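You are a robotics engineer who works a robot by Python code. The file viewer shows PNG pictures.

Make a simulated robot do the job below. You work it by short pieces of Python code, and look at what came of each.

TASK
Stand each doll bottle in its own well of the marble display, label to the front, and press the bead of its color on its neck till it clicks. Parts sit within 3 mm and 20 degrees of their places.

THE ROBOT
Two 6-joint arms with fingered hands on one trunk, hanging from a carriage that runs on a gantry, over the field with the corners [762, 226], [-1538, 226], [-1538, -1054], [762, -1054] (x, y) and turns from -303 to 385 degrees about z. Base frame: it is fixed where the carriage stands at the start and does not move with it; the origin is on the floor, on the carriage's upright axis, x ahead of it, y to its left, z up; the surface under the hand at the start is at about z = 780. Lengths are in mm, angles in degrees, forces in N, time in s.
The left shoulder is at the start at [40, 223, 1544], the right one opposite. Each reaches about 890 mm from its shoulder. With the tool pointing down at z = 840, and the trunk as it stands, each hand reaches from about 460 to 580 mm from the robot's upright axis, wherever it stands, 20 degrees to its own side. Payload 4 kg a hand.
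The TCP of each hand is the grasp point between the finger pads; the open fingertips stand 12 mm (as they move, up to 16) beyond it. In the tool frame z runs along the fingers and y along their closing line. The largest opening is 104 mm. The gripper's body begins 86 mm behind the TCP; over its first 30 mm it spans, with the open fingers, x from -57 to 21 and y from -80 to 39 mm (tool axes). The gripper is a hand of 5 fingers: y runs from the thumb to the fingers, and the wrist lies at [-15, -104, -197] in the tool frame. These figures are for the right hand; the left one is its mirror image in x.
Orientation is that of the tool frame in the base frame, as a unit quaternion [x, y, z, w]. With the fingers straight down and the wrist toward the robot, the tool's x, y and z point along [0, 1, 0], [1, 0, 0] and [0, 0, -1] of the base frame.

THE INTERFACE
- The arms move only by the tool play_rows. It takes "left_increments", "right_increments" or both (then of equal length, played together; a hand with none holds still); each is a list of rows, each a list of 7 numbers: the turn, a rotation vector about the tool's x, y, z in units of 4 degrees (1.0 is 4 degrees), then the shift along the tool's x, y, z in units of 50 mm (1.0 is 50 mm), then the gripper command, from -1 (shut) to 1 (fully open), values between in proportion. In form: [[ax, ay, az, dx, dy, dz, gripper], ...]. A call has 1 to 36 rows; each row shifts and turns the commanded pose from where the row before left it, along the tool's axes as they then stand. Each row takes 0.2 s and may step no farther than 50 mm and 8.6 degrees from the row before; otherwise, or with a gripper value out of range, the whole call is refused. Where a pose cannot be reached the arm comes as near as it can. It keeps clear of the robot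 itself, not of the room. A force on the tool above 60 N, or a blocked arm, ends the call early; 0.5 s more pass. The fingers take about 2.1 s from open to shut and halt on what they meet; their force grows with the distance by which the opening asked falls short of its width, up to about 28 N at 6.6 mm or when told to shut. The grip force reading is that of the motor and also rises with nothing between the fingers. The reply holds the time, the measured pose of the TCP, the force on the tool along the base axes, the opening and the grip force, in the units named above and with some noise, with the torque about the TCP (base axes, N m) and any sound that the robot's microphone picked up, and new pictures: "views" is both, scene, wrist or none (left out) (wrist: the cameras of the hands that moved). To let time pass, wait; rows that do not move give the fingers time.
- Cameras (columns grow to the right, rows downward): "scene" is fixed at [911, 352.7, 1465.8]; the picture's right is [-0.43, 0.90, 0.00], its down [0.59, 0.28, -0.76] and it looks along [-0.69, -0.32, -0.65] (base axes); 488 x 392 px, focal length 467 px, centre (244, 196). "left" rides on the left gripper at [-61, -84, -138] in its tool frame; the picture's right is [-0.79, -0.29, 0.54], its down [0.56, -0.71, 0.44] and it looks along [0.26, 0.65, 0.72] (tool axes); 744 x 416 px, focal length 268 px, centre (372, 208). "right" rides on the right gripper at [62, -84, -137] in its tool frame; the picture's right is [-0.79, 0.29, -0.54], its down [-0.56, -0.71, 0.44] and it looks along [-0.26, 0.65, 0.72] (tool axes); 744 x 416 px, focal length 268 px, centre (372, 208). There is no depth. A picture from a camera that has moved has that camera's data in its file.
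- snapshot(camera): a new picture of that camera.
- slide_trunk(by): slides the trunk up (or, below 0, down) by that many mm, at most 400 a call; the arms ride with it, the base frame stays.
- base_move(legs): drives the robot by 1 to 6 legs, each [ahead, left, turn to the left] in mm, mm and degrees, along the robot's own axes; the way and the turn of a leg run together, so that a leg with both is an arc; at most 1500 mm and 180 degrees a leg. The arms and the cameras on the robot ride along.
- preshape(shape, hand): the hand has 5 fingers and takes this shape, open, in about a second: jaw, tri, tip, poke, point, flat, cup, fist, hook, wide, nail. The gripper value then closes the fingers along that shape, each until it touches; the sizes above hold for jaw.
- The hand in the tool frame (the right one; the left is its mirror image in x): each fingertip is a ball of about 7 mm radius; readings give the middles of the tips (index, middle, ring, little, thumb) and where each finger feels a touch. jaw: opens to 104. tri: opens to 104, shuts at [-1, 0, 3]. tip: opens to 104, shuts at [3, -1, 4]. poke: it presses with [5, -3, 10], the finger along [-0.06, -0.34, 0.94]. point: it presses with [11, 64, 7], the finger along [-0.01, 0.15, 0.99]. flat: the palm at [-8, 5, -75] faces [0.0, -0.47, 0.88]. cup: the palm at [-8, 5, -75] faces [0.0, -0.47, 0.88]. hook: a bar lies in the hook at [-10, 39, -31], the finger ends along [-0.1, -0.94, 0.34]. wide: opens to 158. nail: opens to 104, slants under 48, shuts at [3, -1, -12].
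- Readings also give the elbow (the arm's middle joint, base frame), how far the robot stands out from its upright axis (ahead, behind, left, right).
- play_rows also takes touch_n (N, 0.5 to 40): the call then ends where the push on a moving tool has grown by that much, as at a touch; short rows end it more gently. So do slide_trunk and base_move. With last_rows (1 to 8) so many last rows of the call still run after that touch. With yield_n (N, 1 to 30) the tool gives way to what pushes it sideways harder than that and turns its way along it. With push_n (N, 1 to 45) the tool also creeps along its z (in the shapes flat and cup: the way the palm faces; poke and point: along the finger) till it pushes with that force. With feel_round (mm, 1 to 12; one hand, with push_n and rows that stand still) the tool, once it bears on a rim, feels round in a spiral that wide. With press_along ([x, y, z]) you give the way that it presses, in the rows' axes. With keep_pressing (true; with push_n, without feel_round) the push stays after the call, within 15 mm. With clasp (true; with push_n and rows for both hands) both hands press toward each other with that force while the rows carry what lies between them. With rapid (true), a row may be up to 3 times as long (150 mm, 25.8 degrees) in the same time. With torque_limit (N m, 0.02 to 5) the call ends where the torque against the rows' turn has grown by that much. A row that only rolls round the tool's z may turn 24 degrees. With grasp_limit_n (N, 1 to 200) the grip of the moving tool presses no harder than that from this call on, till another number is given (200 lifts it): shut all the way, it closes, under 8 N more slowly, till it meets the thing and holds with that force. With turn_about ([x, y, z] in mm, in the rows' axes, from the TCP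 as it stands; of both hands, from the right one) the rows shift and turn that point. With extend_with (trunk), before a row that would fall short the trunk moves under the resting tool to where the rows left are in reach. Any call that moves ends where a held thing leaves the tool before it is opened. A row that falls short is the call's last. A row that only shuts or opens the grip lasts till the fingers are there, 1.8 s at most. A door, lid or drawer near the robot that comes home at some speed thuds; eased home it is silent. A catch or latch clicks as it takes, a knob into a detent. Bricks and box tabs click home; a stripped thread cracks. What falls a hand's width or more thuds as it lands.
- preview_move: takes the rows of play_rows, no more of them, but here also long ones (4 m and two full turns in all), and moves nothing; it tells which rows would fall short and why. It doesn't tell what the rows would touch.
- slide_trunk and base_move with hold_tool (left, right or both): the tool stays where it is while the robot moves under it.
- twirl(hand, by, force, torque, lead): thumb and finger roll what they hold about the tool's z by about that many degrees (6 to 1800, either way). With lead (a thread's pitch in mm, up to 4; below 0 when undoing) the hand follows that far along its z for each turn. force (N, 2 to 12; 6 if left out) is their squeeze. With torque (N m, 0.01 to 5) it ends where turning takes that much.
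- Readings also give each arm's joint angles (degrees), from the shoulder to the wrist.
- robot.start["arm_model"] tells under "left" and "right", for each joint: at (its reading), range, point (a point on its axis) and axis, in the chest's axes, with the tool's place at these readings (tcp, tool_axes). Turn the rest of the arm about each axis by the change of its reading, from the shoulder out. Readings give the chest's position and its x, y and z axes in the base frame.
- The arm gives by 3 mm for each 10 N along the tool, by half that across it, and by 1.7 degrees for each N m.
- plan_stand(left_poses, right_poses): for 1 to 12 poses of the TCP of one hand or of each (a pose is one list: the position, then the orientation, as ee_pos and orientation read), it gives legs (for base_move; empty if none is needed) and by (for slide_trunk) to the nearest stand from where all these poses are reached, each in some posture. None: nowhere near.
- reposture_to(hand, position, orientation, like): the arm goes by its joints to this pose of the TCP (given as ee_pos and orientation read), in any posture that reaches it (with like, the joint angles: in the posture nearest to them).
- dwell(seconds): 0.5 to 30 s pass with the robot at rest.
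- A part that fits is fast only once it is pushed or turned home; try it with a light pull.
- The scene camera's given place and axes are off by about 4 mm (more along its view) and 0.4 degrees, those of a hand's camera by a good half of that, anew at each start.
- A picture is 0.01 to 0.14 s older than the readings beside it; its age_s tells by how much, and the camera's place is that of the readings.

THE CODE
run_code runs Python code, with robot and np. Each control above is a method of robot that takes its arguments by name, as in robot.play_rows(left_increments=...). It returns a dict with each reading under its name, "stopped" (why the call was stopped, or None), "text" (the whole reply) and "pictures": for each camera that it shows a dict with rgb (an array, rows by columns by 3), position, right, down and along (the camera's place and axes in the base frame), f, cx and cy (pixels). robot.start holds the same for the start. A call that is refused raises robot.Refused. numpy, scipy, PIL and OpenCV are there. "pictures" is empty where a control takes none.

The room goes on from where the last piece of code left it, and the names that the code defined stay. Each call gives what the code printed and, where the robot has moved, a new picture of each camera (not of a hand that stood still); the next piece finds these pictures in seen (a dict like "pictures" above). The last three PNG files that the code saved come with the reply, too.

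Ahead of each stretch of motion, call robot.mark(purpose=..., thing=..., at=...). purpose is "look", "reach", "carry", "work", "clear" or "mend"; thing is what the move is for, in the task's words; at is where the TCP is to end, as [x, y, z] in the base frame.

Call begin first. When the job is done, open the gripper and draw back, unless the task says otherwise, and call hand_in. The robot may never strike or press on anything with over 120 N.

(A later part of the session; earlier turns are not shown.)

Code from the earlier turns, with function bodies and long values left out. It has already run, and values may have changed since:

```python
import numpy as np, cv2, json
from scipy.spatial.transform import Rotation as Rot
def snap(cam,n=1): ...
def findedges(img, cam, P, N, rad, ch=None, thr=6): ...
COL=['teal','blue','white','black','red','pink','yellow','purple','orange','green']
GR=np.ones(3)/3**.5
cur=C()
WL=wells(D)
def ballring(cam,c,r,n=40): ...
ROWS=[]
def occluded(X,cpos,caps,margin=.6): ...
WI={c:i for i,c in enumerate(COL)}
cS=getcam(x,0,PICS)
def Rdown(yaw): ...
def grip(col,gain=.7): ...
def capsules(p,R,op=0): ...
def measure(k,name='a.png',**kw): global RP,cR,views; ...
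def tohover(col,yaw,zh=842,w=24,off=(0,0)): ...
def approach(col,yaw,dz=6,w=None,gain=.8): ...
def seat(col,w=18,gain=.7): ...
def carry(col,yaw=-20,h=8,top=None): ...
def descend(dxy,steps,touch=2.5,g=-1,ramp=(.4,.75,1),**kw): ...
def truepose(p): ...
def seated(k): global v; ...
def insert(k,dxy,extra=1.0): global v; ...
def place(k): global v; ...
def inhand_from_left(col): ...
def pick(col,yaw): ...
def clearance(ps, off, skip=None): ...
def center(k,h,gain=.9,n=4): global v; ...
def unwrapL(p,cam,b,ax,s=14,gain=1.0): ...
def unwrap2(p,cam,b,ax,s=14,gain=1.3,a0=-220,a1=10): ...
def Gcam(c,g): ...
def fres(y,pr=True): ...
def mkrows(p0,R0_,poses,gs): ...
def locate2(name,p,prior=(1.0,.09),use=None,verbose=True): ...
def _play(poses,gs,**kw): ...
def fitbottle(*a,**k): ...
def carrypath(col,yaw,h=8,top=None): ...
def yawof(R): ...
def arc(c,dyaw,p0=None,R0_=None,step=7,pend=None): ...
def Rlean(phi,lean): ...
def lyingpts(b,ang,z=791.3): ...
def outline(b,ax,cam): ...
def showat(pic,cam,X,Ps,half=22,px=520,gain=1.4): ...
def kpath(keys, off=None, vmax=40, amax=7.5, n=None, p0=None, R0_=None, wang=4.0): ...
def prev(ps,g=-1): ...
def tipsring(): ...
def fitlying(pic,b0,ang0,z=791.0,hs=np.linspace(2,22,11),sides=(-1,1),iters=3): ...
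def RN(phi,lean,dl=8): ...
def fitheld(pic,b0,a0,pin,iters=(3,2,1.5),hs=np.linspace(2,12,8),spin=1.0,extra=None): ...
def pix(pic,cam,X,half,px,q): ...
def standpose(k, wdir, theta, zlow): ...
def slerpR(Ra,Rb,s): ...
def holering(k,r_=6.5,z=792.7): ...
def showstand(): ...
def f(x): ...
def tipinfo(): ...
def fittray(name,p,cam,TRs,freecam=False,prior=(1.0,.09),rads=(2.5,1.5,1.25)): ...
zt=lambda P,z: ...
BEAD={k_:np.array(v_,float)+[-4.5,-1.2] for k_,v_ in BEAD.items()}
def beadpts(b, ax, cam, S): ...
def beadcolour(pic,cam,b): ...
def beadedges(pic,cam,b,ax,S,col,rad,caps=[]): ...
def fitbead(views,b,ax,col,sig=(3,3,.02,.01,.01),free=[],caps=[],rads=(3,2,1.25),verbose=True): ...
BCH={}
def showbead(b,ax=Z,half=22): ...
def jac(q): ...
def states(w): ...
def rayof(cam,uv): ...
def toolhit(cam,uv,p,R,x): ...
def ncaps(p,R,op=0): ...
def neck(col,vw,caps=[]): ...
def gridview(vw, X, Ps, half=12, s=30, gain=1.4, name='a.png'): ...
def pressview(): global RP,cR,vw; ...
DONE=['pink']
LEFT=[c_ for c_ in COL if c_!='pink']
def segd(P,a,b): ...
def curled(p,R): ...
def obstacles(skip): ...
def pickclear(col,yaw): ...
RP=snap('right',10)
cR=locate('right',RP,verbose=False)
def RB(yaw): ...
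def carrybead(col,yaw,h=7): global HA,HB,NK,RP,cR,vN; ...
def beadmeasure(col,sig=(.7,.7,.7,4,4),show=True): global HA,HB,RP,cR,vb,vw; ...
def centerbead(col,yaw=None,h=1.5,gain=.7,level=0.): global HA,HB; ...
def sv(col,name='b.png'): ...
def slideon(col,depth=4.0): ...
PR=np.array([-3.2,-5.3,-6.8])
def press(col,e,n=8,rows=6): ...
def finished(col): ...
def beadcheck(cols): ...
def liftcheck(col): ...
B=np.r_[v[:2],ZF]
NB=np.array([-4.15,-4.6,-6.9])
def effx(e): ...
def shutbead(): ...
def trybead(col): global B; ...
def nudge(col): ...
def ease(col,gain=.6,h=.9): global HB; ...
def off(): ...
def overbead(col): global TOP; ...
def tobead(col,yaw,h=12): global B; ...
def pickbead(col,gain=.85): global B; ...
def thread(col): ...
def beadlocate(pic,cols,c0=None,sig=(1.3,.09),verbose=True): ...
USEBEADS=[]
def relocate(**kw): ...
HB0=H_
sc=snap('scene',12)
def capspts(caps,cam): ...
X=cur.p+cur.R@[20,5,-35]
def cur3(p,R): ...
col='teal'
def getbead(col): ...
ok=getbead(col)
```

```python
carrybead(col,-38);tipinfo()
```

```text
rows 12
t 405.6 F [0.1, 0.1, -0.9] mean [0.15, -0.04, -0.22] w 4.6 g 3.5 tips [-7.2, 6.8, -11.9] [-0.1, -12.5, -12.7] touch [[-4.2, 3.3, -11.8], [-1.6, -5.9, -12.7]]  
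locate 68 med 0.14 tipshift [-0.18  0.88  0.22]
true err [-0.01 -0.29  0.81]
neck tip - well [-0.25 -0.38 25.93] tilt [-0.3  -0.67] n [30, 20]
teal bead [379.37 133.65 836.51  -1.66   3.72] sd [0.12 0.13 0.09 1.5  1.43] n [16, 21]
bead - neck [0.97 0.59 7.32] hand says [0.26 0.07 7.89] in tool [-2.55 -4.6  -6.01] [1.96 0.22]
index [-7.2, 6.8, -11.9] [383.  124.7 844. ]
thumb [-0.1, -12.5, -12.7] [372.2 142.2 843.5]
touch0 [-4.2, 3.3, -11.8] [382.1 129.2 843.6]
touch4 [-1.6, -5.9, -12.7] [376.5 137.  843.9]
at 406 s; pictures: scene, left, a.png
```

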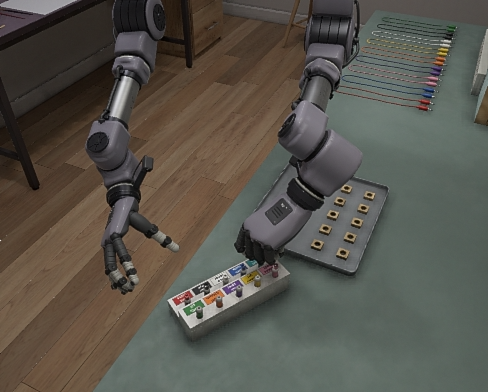

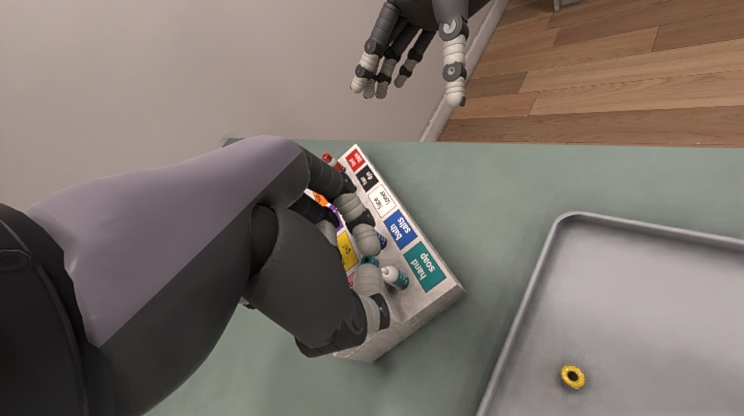

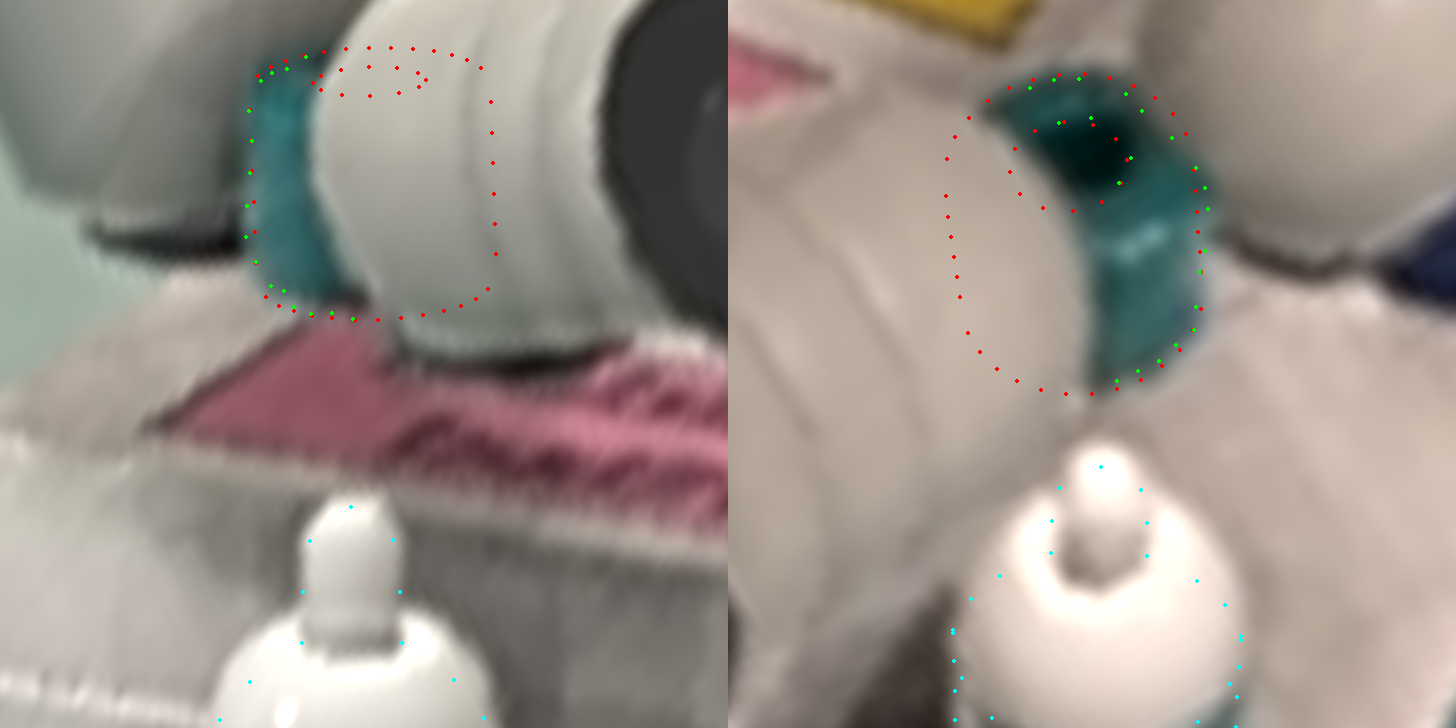

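```python
print(col, DONE, LEFT)
ok=thread(col); print(ok)
```

```text
teal ['pink', 'red', 'black', 'white', 'blue'] ['teal', 'yellow', 'purple', 'orange', 'green']
t 407.1 F [0.1, 0.2, 0.1] mean None w 4.6 g 4.0 tips [-7.2, 6.8, -11.9] [-0.1, -12.5, -12.7] touch [[-4.1, 2.9, -12.4], [-2.1, -5.6, -12.9]]  
locate 64 med 0.13 tipshift [-0.49 -0.46  0.35]
[5.5, 1.5, 0.0, 82.5, 34.9, -62.3, -57.1]
teal bead [379.49 132.2  831.14   2.78   6.04] sd [0.13 0.14 0.1  1.72 1.72] n [14, 21]
bead - neck [ 1.1  -0.86  1.94] hand says [ 1.36 -1.02  1.93] in tool [-2.79 -4.95 -6.18] [6.43 2.35]
off 1.5167537282325954
t 408.1 F [-0.3, -1.7, -0.6] mean None w 4.6 g 3.3 tips [-7.2, 6.8, -11.9] [-0.1, -12.5, -12.7] touch [[-4.3, 2.8, -12.6], [-1.7, -6.3, -12.9]]  
locate 62 med 0.14 tipshift [-0.5  -0.32 -1.22]
moved [-1.55  1.4  -1.52]
teal bead [378.03 133.71 829.44   4.21   5.56] sd [0.13 0.13 0.09 1.74 1.52] n [15, 20]
bead - neck [-0.36  0.65  0.25] hand says [-0.32  0.46  0.41] in tool [-2.65 -4.96 -6.01] [6.93 3.77]
off 0.6717063640281226
t 409.6 F [0.4, -0.6, 0.1] mean None w 4.6 g 3.9 tips [-7.2, 6.8, -11.9] [-0.1, -12.5, -12.7] touch [[-3.5, 3.0, -12.8], [-2.7, -5.6, -12.7]]  
locate 59 med 0.15 tipshift [-0.71 -0.02  0.34]
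moved [ 0.59 -1.23 -4.29]
teal bead [378.61 132.76 825.44   1.05   4.49] sd [0.11 0.14 0.09 1.46 1.51] n [14, 21]
bead - neck [ 0.22 -0.3  -3.75] hand says [ 0.27 -0.76 -3.88] in tool [-2.44 -5.11 -6.32] [4.11 1.97]
True
at 410 s; pictures: scene, left, a.png
```

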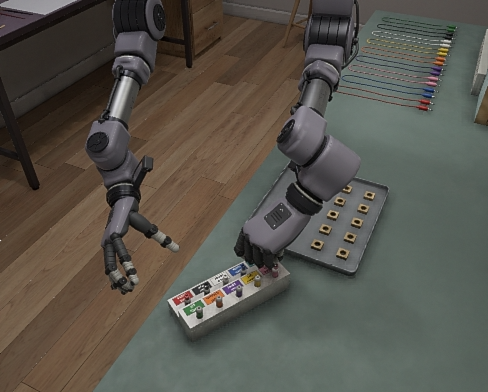

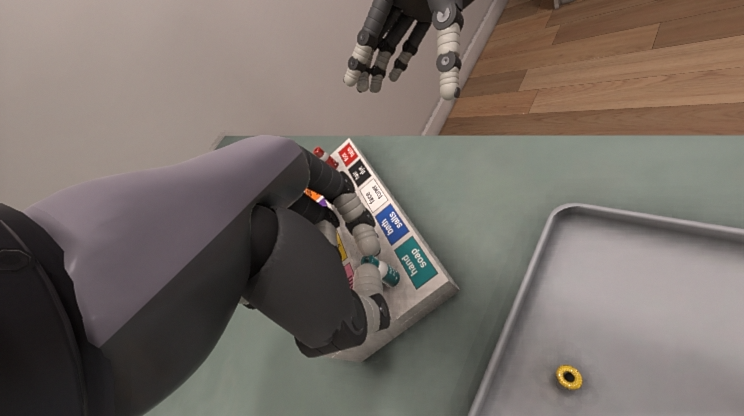

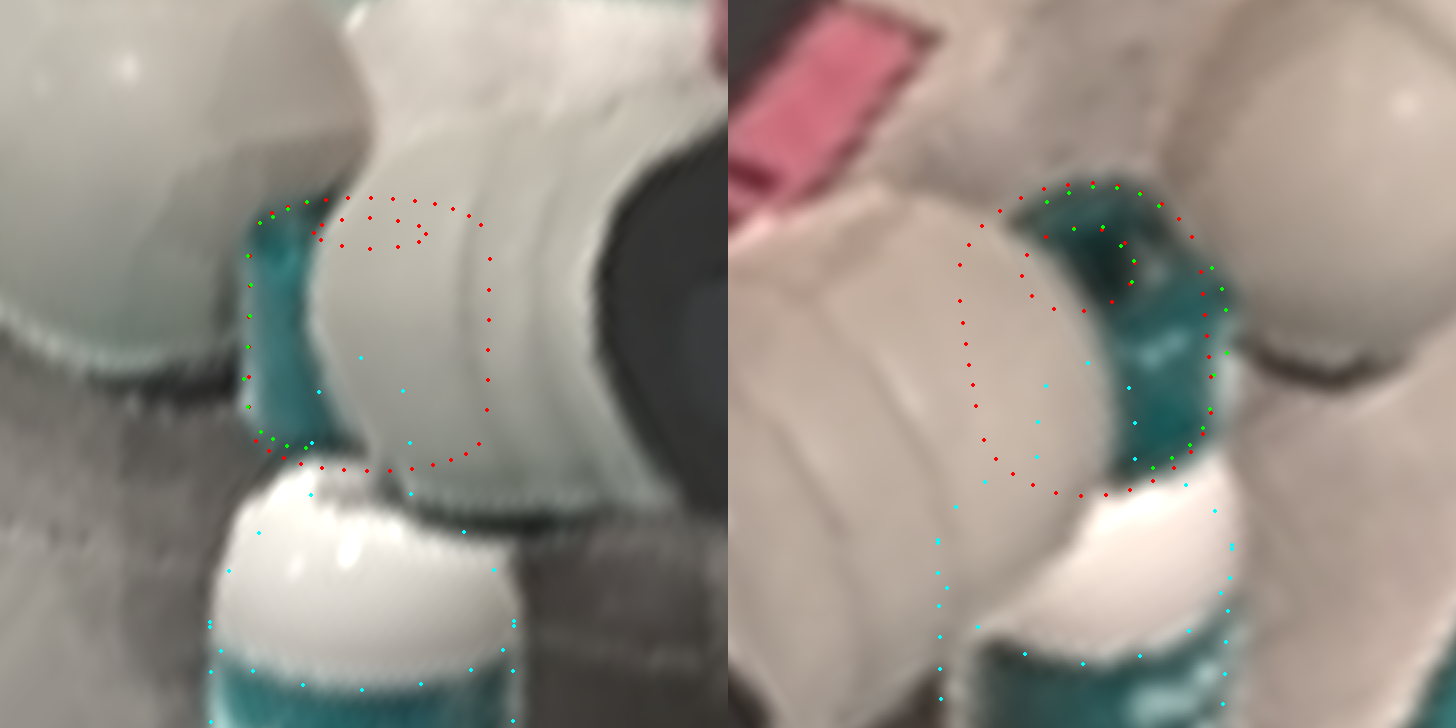

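```python
import inspect
ok,e=overbead(col); print(ok,e)
if ok: press(col,e)
```

```text
t 412.9 F [-0.8, -0.3, 0.2] mean None w 0.0 g 5.3 tips [-6.1, 2.4, -12.0] [0.3, -7.5, -12.7] touch []  
locate 67 med 0.13 tipshift [-0.13 -0.13  0.86]
press point - aim [-0.32  1.63  1.68] tool [ 1.08 -1.14 -1.77]
bead - neck [-0.01 -0.15 -3.74] tilt [ 0.98 -4.1 ]
True [-0.32  1.63  1.68]
t 414.3 F [-2.9, 1.4, 8.2] mean [-1.18, 0.45, 8.14] w 0.0 g 4.9 tips [-6.1, 1.3, -13.1] [-0.7, -7.4, -13.0] touch [[-3.4, -4.8, -8.0]]  ['heard: snap']
locate 63 med 0.1 tipshift [ 0.2   1.51 -0.78]
moved [ 1.18 -0.89 -4.02]
index [-6.1, 1.3, -13.1] [379.2 129.1 837.8]
thumb [-0.7, -7.4, -13.0] [375.7 138.7 837.1]
touch4 [-3.4, -4.8, -8.0] [376.4 134.8 832.3]
at 414 s; pictures: scene, left, a.png
```

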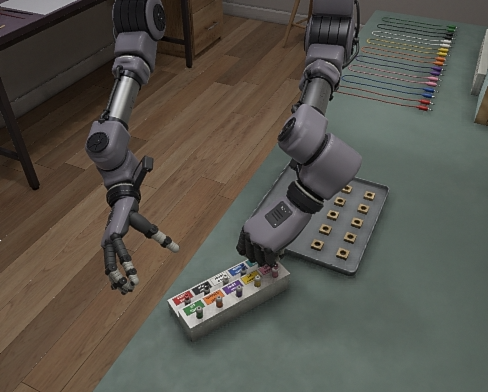

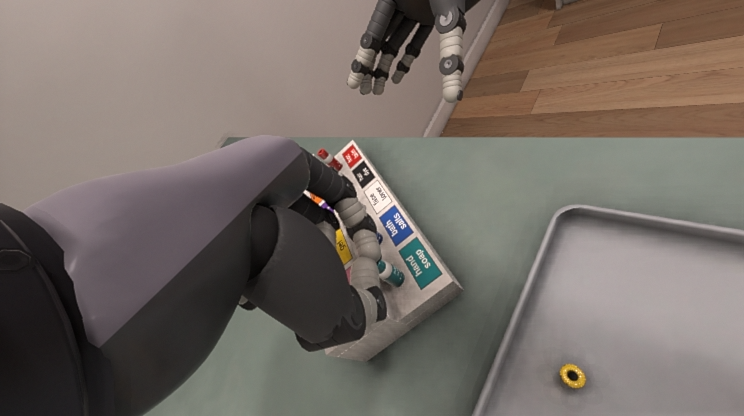

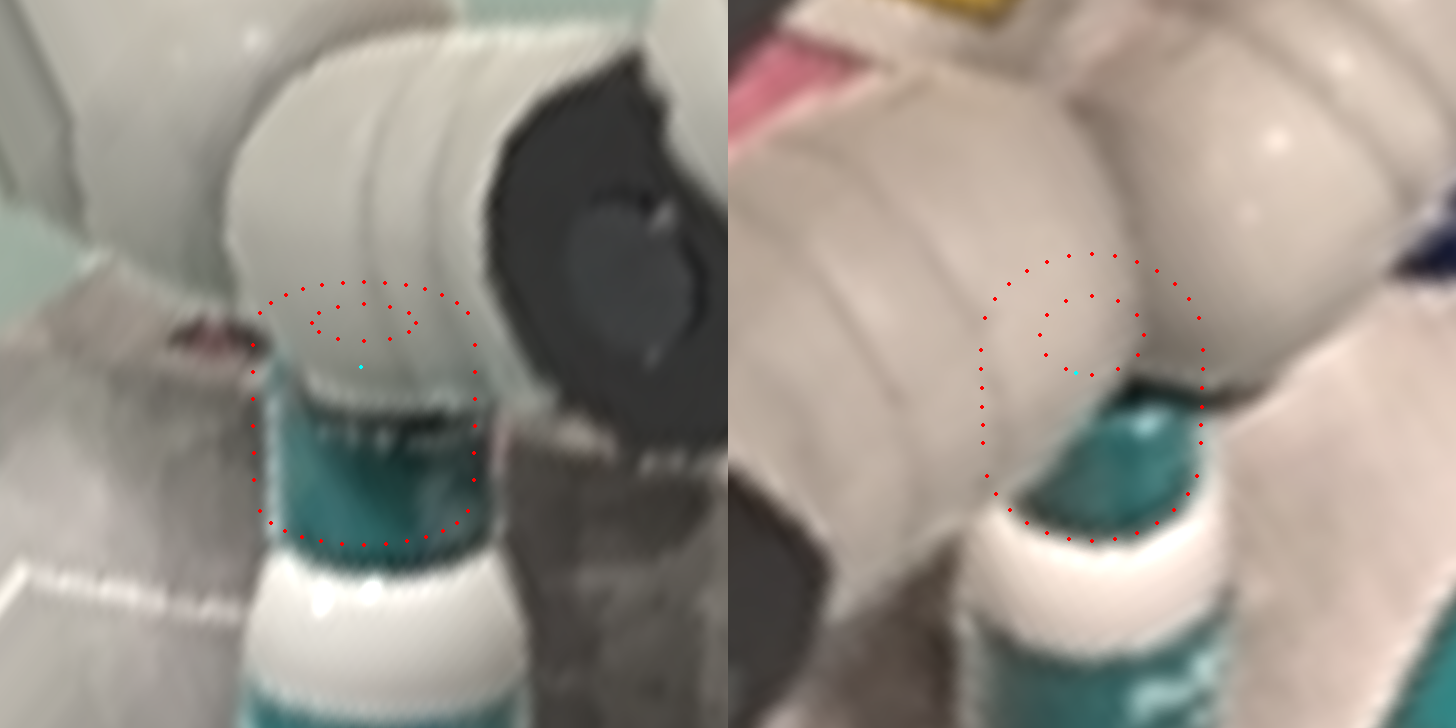

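```python
finished('teal');print(DONE,LEFT)
print(BEAD, {c:WL[WI[c]] for c in COL})
```

```text
['pink', 'red', 'black', 'white', 'blue', 'teal'] ['yellow', 'purple', 'orange', 'green']
{'black': array([ 80.06, 153.11]), 'orange': array([122.41, 148.02]), 'white': array([166.61, 139.38]), 'green': array([224.25, 145.85]), 'yellow': array([281.38, 136.34]), 'purple': array([ 72.74, 101.26]), 'teal': array([124.38, 104.04]), 'red': array([175.29,  98.87]), 'pink': array([217.44, 101.81]), 'blue': array([268.31,  96.68])} {'teal': array([378.65, 133.44, 803.26]), 'blue': array([411.35, 113.99, 803.26]), 'white': array([444.05,  94.55, 803.26]), 'black': array([476.75,  75.11, 803.26]), 'red': array([509.45,  55.66, 803.26]), 'pink': array([400.14, 169.59, 823.36]), 'yellow': array([432.84, 150.14, 823.36]), 'purple': array([465.54, 130.7 , 823.36]), 'orange': array([498.24, 111.26, 823.36]), 'green': array([530.94,  91.81, 823.36])}
at 414 s; pictures: none, as the robot has not moved
```

```python
col='green'
print({y:round(pickclear(col,y),1) for y in (-30,-35,-40,-45)})
for y in (-38,-40,-42,-44):
    Rg=Rdown(y)
    pp=[WL[9]+[0,0,z]-Rg@HB0 for z in (45,33,21)]
    print(y,robot.plan_stand(left_poses=[list(p)+list(Rot.from_matrix(Rg).as_quat()) for p in pp])['text'][:150])
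ok=tobead(col,-38,h=15);print(ok);beadcheck(['teal','blue'])
```

```text
{-30: np.float64(20.2), -35: np.float64(18.6), -40: np.float64(15.4), -45: np.float64(12.5)}
-38 legs: [[75.0, 0.0, 0.0]]
by: -100.0
-40 legs: [[75.0, 0.0, 0.0]]
by: -100.0
-42 legs: [[75.0, 0.0, 0.0]]
by: -100.0
-44 legs: []
by: -300.0
rows 8 clearance 99 pick clearance 16.677164007902732
t 416.4 F [0.6, 0.5, -0.5] mean [-0.13, -0.21, -0.31] w 17.0 g 0.0 tips [-6.6, 14.4, -11.5] [-0.5, -17.7, -12.8] touch []  
locate 87 med 0.13 tipshift [-0.48 -0.68 -0.24]
true err [-1.37 -0.28 -7.15]
green bead [224.7  145.89 785.1    0.     0.  ] sd [0.1  0.08 0.02 0.01 0.01] n [20]
bead moved [0.46 0.04] err tool [-0.32 -0.3  10.02]
True
teal bead - well [-0.04  0.34 19.87]
blue bead - well [ 0.35  0.2  19.94]
teal foot - well [-0.03  0.03 -9.75] tilt [-0.26  1.29]
blue foot - well [ 0.07  0.01 -9.55] tilt [1.18 0.64]
at 416 s; pictures: scene, left, a.png, c.png
```

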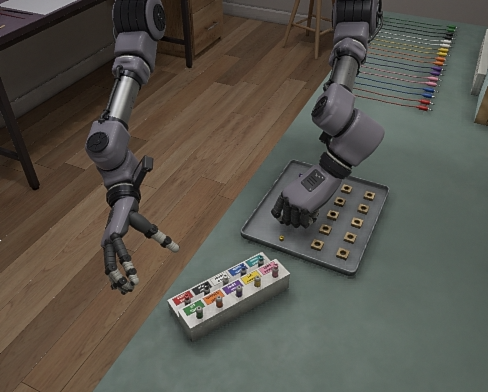

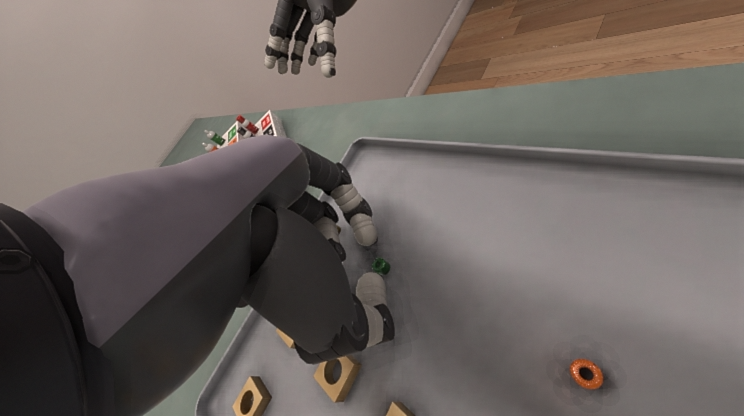

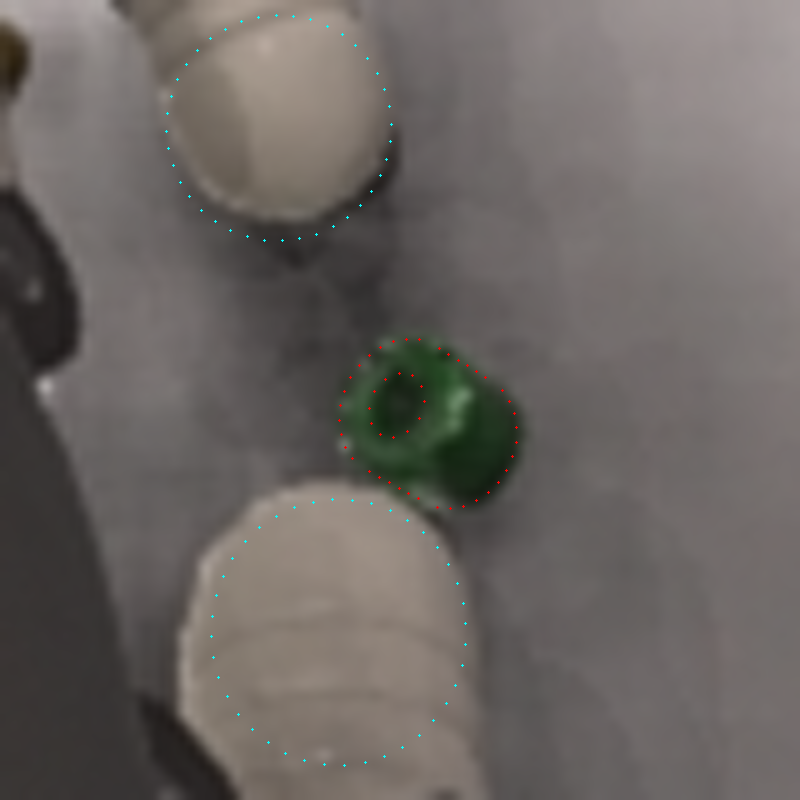

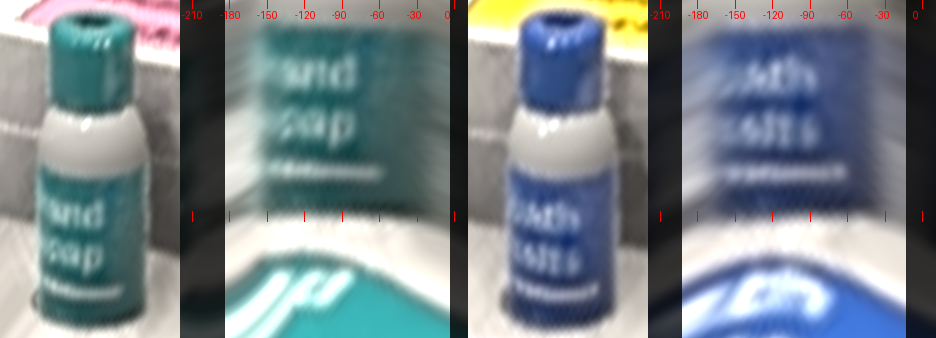

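```python
for y in (-30,-36,-38,-40,-42,-44,-46):
    Rg=Rdown(y)
    pp=[(np.array([350,140,870.])-Rg@HB0,Rg)]+[(WL[9]+[0,0,z]-Rg@HB0,Rg) for z in (45,33,21)]+[(WL[9]+[-.9,0,28]-Rg@PR,Rg),(WL[9]+[1,0,24]-Rg@PR,Rg)]
    print(y,prev(pp))
ok=getbead(col);print(ok)
```

```text
-30 every row is in reach
-36 every row is in reach
-38 every row is in reach
-40 every row is in reach
-42 every row is in reach
-44 every row is in reach
-46 every row is in reach
t 418.6 F [-0.2, -1.1, 0.6] mean None w 17.0 g 0.2 tips [-6.6, 14.4, -11.5] [-0.5, -17.7, -12.8] touch []  
locate 125 med 0.13 tipshift [-0.17 -0.13  0.07]
moved [-0.    0.21 -8.4 ]
index [-6.6, 14.4, -11.5] [236.1 134.3 792.9]
thumb [-0.5, -17.7, -12.8] [214.5 158.8 793.1]
green bead [224.47 145.82 785.1    0.     0.  ] sd [0.09 0.07 0.02 0.01 0.01] n [30]
err tool [-0.66 -0.03  1.63] eff -0.6736620680470627
t 419.6 F [-0.1, 0.2, 0.2] mean None w 17.0 g 0.0 tips [-6.6, 14.4, -11.5] [-0.5, -17.7, -12.8] touch []  
locate 125 med 0.15 tipshift [-0.3  -0.09  0.07]
green bead [224.55 145.84 785.1    0.    -0.  ] sd [0.09 0.08 0.02 0.01 0.01] n [28]
err tool [-0.46  0.28  1.5 ] eff -0.3836495843326515
False
at 420 s; pictures: scene, left, a.png
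```

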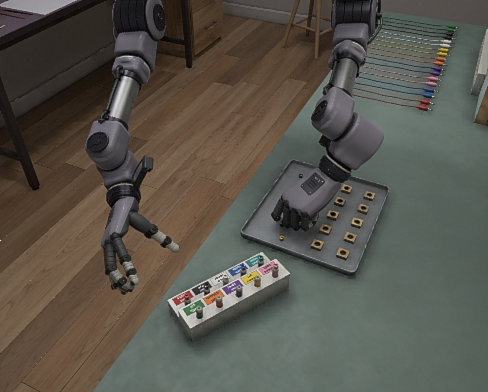

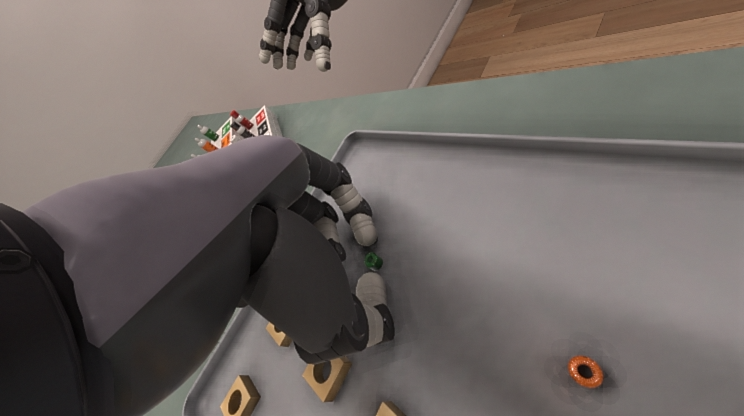

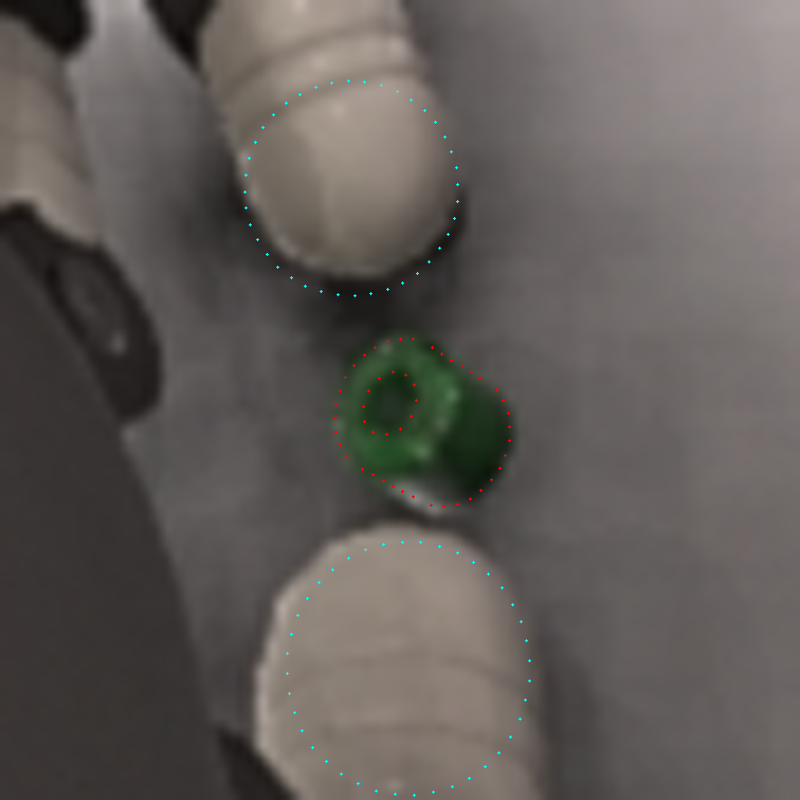

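```python
e=cur.R.T@(B-cur.p)-NB
r=descend((cur.R@(e*[.6,.3,0]))[:2],[.7,.5,.4],touch=1.8,g=cur.g,ramp=(.5,1));ok=trybead(col);print(ok)
```

```text
t 421.1 F [0.1, -0.3, 1.7] mean None w 17.6 g 0.0 tips [-6.6, 14.4, -11.5] [0.9, -16.7, -13.4] touch [[-5.0, -13.3, -4.7]] STOP:stopped in row 3 (left hand): the force on the tool changed by as much as was asked; the commanded pose now lies on the row's line, as far along as the tool got 
locate 126 med 0.13 tipshift [-0.3   0.79 -0.03]
moved [ 0.12 -0.93 -1.28]
green bead [224.49 145.66 785.1    0.     0.  ] sd [0.09 0.06 0.02 0.01 0.01] n [27]
err tool [ 0.01 -0.28  0.2 ] eff -0.06586643768751017
t 422.6 F [-0.3, -0.9, -0.1] mean [0.24, -0.08, 0.38] w 4.2 g 3.2 tips [-5.8, 7.0, -11.8] [0.2, -12.1, -12.8] touch [[-4.8, 1.7, -12.7], [-3.1, -5.9, -11.9]]  
locate 130 med 0.13 tipshift [-0.3   0.89 -0.05]
moved (tool) [ 0.16 -0.01  0.15]
index [-5.8, 7.0, -11.8] [230.7 138.7 791.3]
thumb [0.2, -12.1, -12.8] [219.3 155.2 791.7]
touch0 [-4.8, 1.7, -12.7] [227.1 142.8 792.1]
touch4 [-3.1, -5.9, -11.9] [222.2 148.8 791. ]
True
at 423 s; pictures: scene, left, a.png
```

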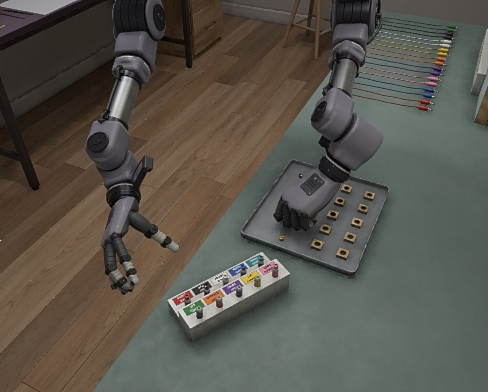

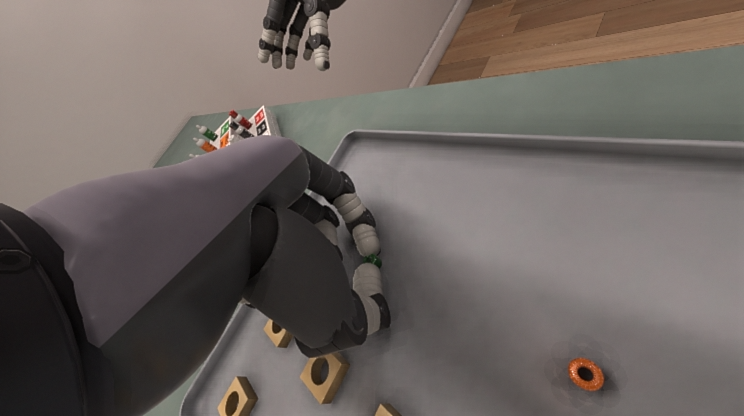

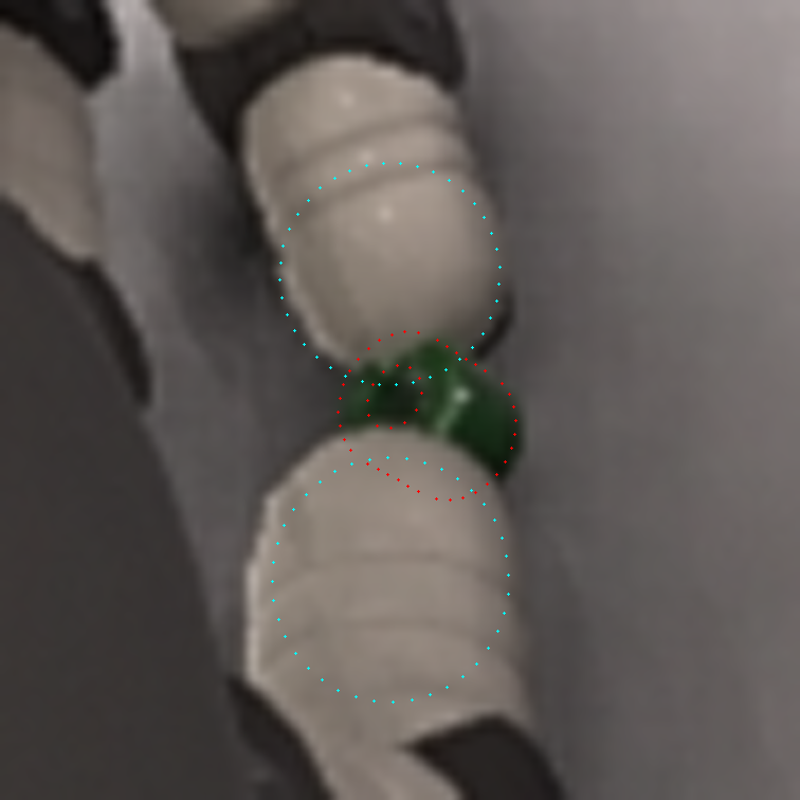

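```python
USEBEADS[:]=[]
carrybead(col,-42)
```

```text
rows 14
t 426.0 F [0.4, 0.5, 0.4] mean [-0.26, -0.1, -0.35] w 4.0 g 3.7 tips [-6.2, 6.6, -11.3] [0.2, -12.1, -12.8] touch [[-5.3, 2.1, -12.1], [-3.4, -5.4, -13.0]]  
locate 127 med 0.18 tipshift [-0.    1.07 -0.69]
true err [ 1.14 -1.61 -0.82]
neck tip - well [-0.73 -0.03 26.04] tilt [-1.18 -0.61] n [26, 36]
green bead [531.17  89.58 855.02   2.59   2.31] sd [0.44 0.25 0.19 3.62 2.35] n [6, 9]
bead - neck [ 0.95 -2.2   5.62] hand says [ 1.89 -1.55  6.16] in tool [-4.51 -5.1  -6.08] [3.15 4.34]
at 426 s; pictures: scene, left, a.png
```

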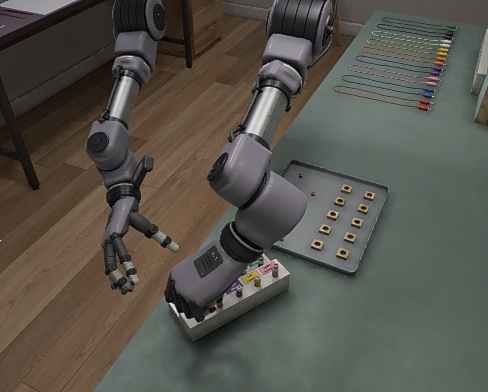

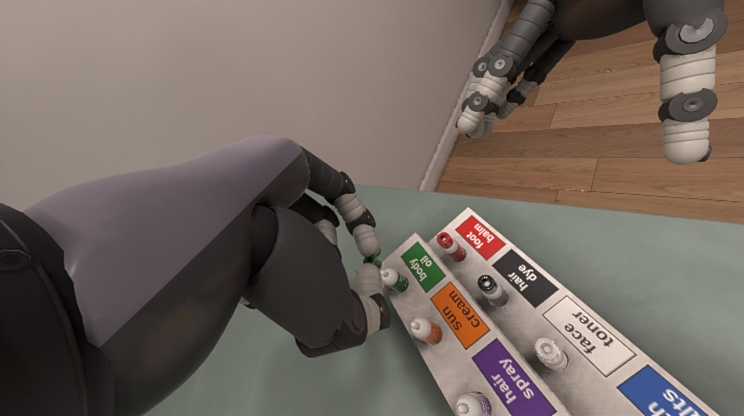

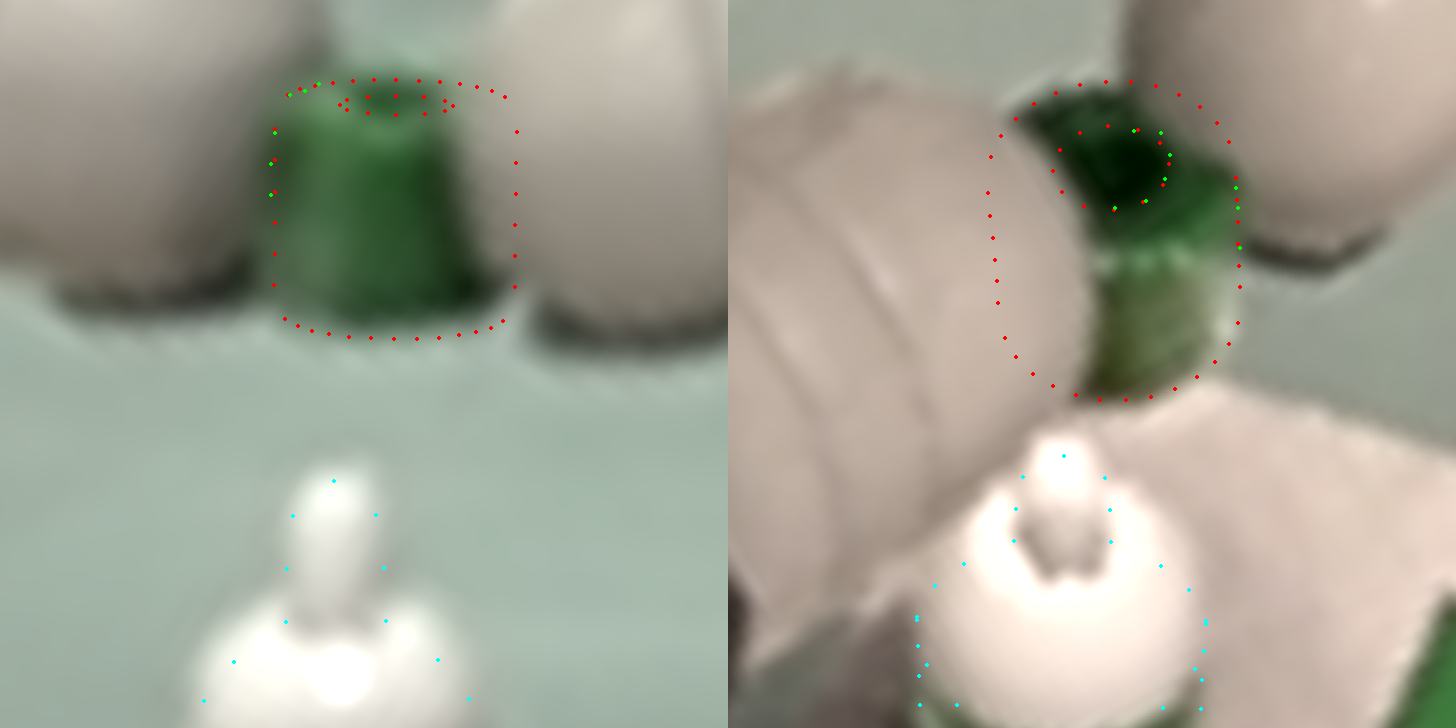

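```python
print(BCH,GR)
oldg=BCH.get('green')
BCH['green']=np.array(GR)*0+np.array([1,0,1.])/2*np.sign(np.sum(GR))
beadmeasure(col,sig=(1,1,1,6,6))
```

```text
{'orange': array([-0.75,  0.16,  0.64], dtype=float32), 'green': array([ 0.42, -0.82,  0.38], dtype=float32), 'yellow': array([-0.54, -0.23,  0.81], dtype=float32), 'teal': array([ 0.8 , -0.42, -0.42], dtype=float32), 'red': array([-0.8 ,  0.4 ,  0.45], dtype=float32), 'pink': array([-0.78,  0.57,  0.26], dtype=float32), 'blue': array([ 0.6 ,  0.15, -0.79], dtype=float32), 'purple': array([-0.15,  0.77, -0.62])} [0.58 0.58 0.58]
green bead [530.3   90.9  855.51   5.64  -5.95] sd [0.17 0.15 0.1  1.94 1.73] n [26, 25]
bead - neck [ 0.08 -0.88  6.11] hand says [ 1.89 -1.55  6.16] in tool [-4.11 -6.6  -6.67] [-0.93 12.02]
at 426 s; pictures: a.png
```

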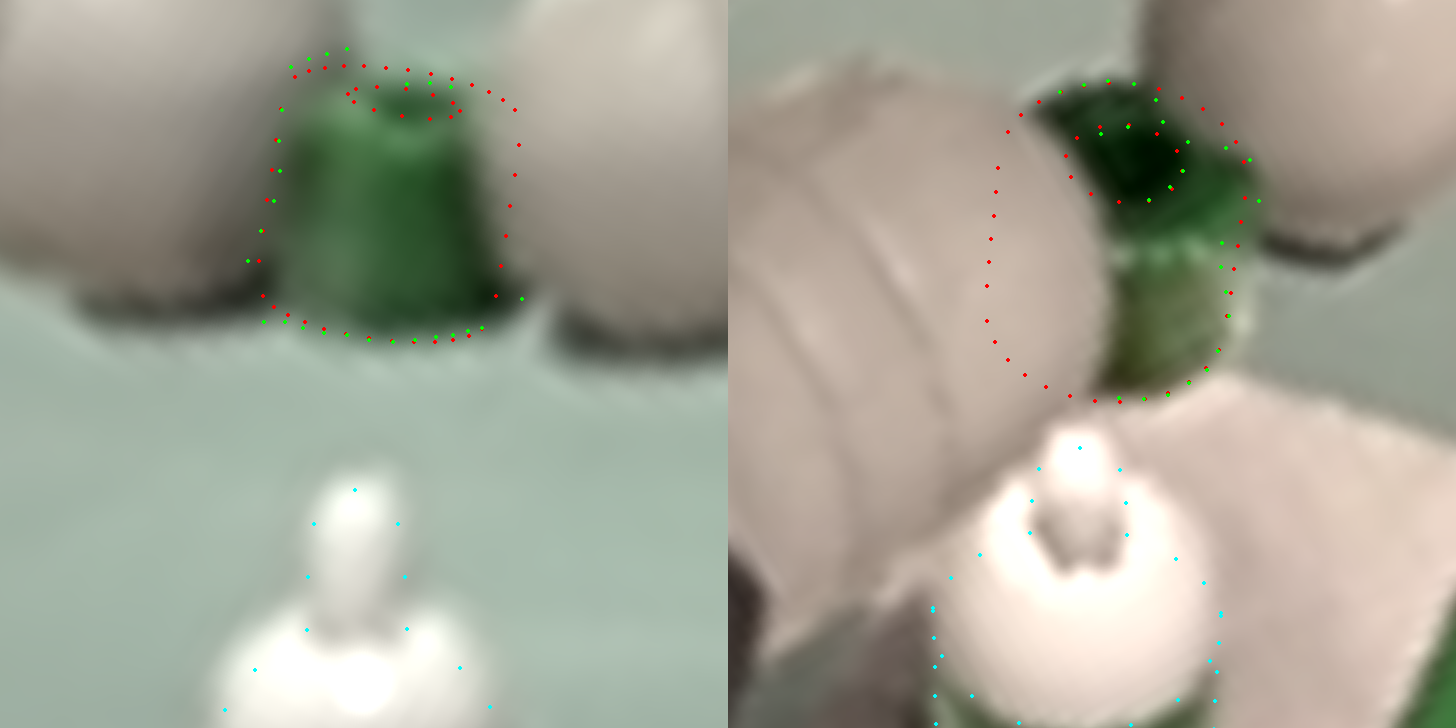

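```python
BCH['green']=oldg
_be0=beadedges
def beadedges(pic,cam,b,ax,S,col,rad,caps=[]):
    uv,n,ok=_be0(pic,cam,b,ax,S,col,rad,caps)
    if col=='green':
        P,T,N,K=beadpts(b,ax,cam,S);img=pic['rgb'].astype(np.float32)
        u2,_,o2,_=findedges(img,cam,(P,T),N,rad,np.tile(GR,(len(P),1)).astype(float),thr=10)
        if len(caps): o2&=~occluded(P,cam[0],caps,.3)
        idx=np.where(K==1)[0][3:-3];idx2=np.where(K==2)[0][3:-3]
        for i in idx:
            if o2[i] and not ok[i]: uv[i]=u2[i];ok[i]=True
        d=cam[0]-b
        if (d@ax)/np.linalg.norm(d)>.55:
            for i in idx2:
                if o2[i] and not ok[i]: uv[i]=u2[i];ok[i]=True
    return uv,n,ok
beadmeasure(col,sig=(1,1,1,4,4))
```

```text
green bead [530.86  89.55 855.17   3.23   3.18] sd [0.18 0.2  0.12 2.15 1.9 ] n [14, 19]
bead - neck [ 0.64 -2.23  5.77] hand says [ 1.89 -1.55  6.16] in tool [-4.74 -5.3  -6.24] [4.22 4.22]
at 426 s; pictures: a.png
```

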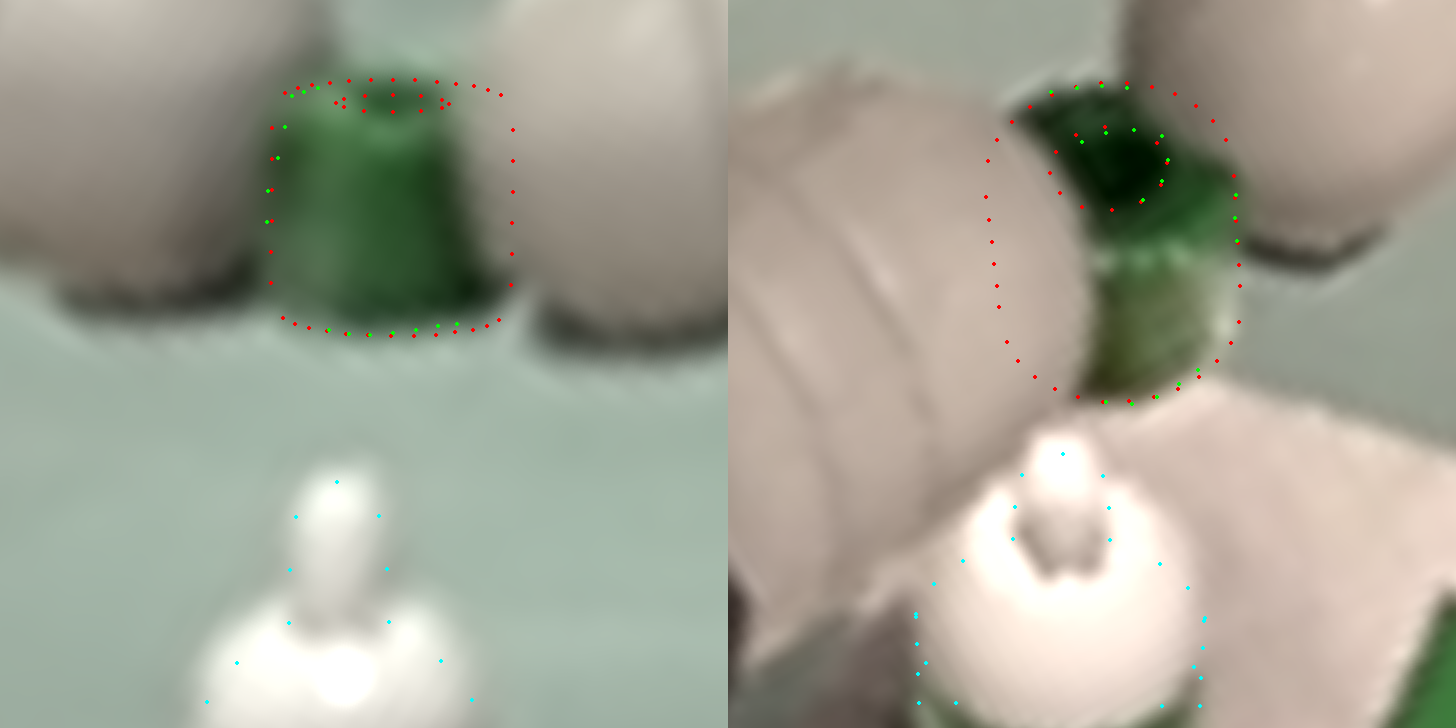

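```python
ok=thread(col);print(ok)
```

```text
t 427.2 F [0.0, -0.1, 0.3] mean None w 4.0 g 3.6 tips [-6.2, 6.6, -11.3] [0.2, -12.1, -12.8] touch [[-4.2, 2.3, -11.8], [-3.2, -5.8, -13.1]]  
locate 130 med 0.17 tipshift [ 0.12 -1.25  0.21]
[37.5, -4.5, 0.0, 38.6, 34.3, -53.0, -65.3]
green bead [528.62  90.03 851.91   6.95   5.78] sd [0.17 0.18 0.12 2.36 1.84] n [16, 17]
bead - neck [-1.6  -1.75  2.51] hand says [-1.23 -1.45  2.79] in tool [-4.87 -5.27 -6.06] [8.66 5.14]
off 2.179825254943235
t 428.3 F [-0.1, 0.5, -0.9] mean None w 4.1 g 3.8 tips [-5.9, 7.3, -13.1] [0.2, -12.1, -12.8] touch [[-3.8, 2.1, -12.2], [-2.7, -5.9, -13.4]]  
locate 130 med 0.14 tipshift [ 0.21 -0.42 -0.36]
moved [ 1.89  1.84 -2.74]
green bead [530.59  92.14 849.16   5.41   5.75] sd [0.18 0.19 0.11 2.26 1.76] n [16, 18]
bead - neck [ 0.37  0.36 -0.25] hand says [ 0.48  0.25 -0.09] in tool [-4.63 -5.38 -6.05] [7.55 4.08]
off 0.5194711878797091
t 429.8 F [0.0, -0.5, 0.4] mean None w 3.8 g 3.8 tips [-5.9, 7.3, -13.1] [0.2, -12.1, -12.8] touch [[-4.7, 1.7, -12.0], [-2.3, -6.1, -13.2]]  
locate 122 med 0.16 tipshift [0.12 1.08 0.51]
moved [-0.23 -1.7  -3.33]
green bead [530.82  90.73 846.12   7.21   2.45] sd [0.25 0.17 0.19 2.35 1.94] n [12, 21]
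bead - neck [ 0.6  -1.05 -3.28] hand says [ 0.25 -1.45 -3.42] in tool [-4.1  -5.22 -6.34] [6.33 7.58]
True
at 430 s; pictures: scene, left, a.png
```

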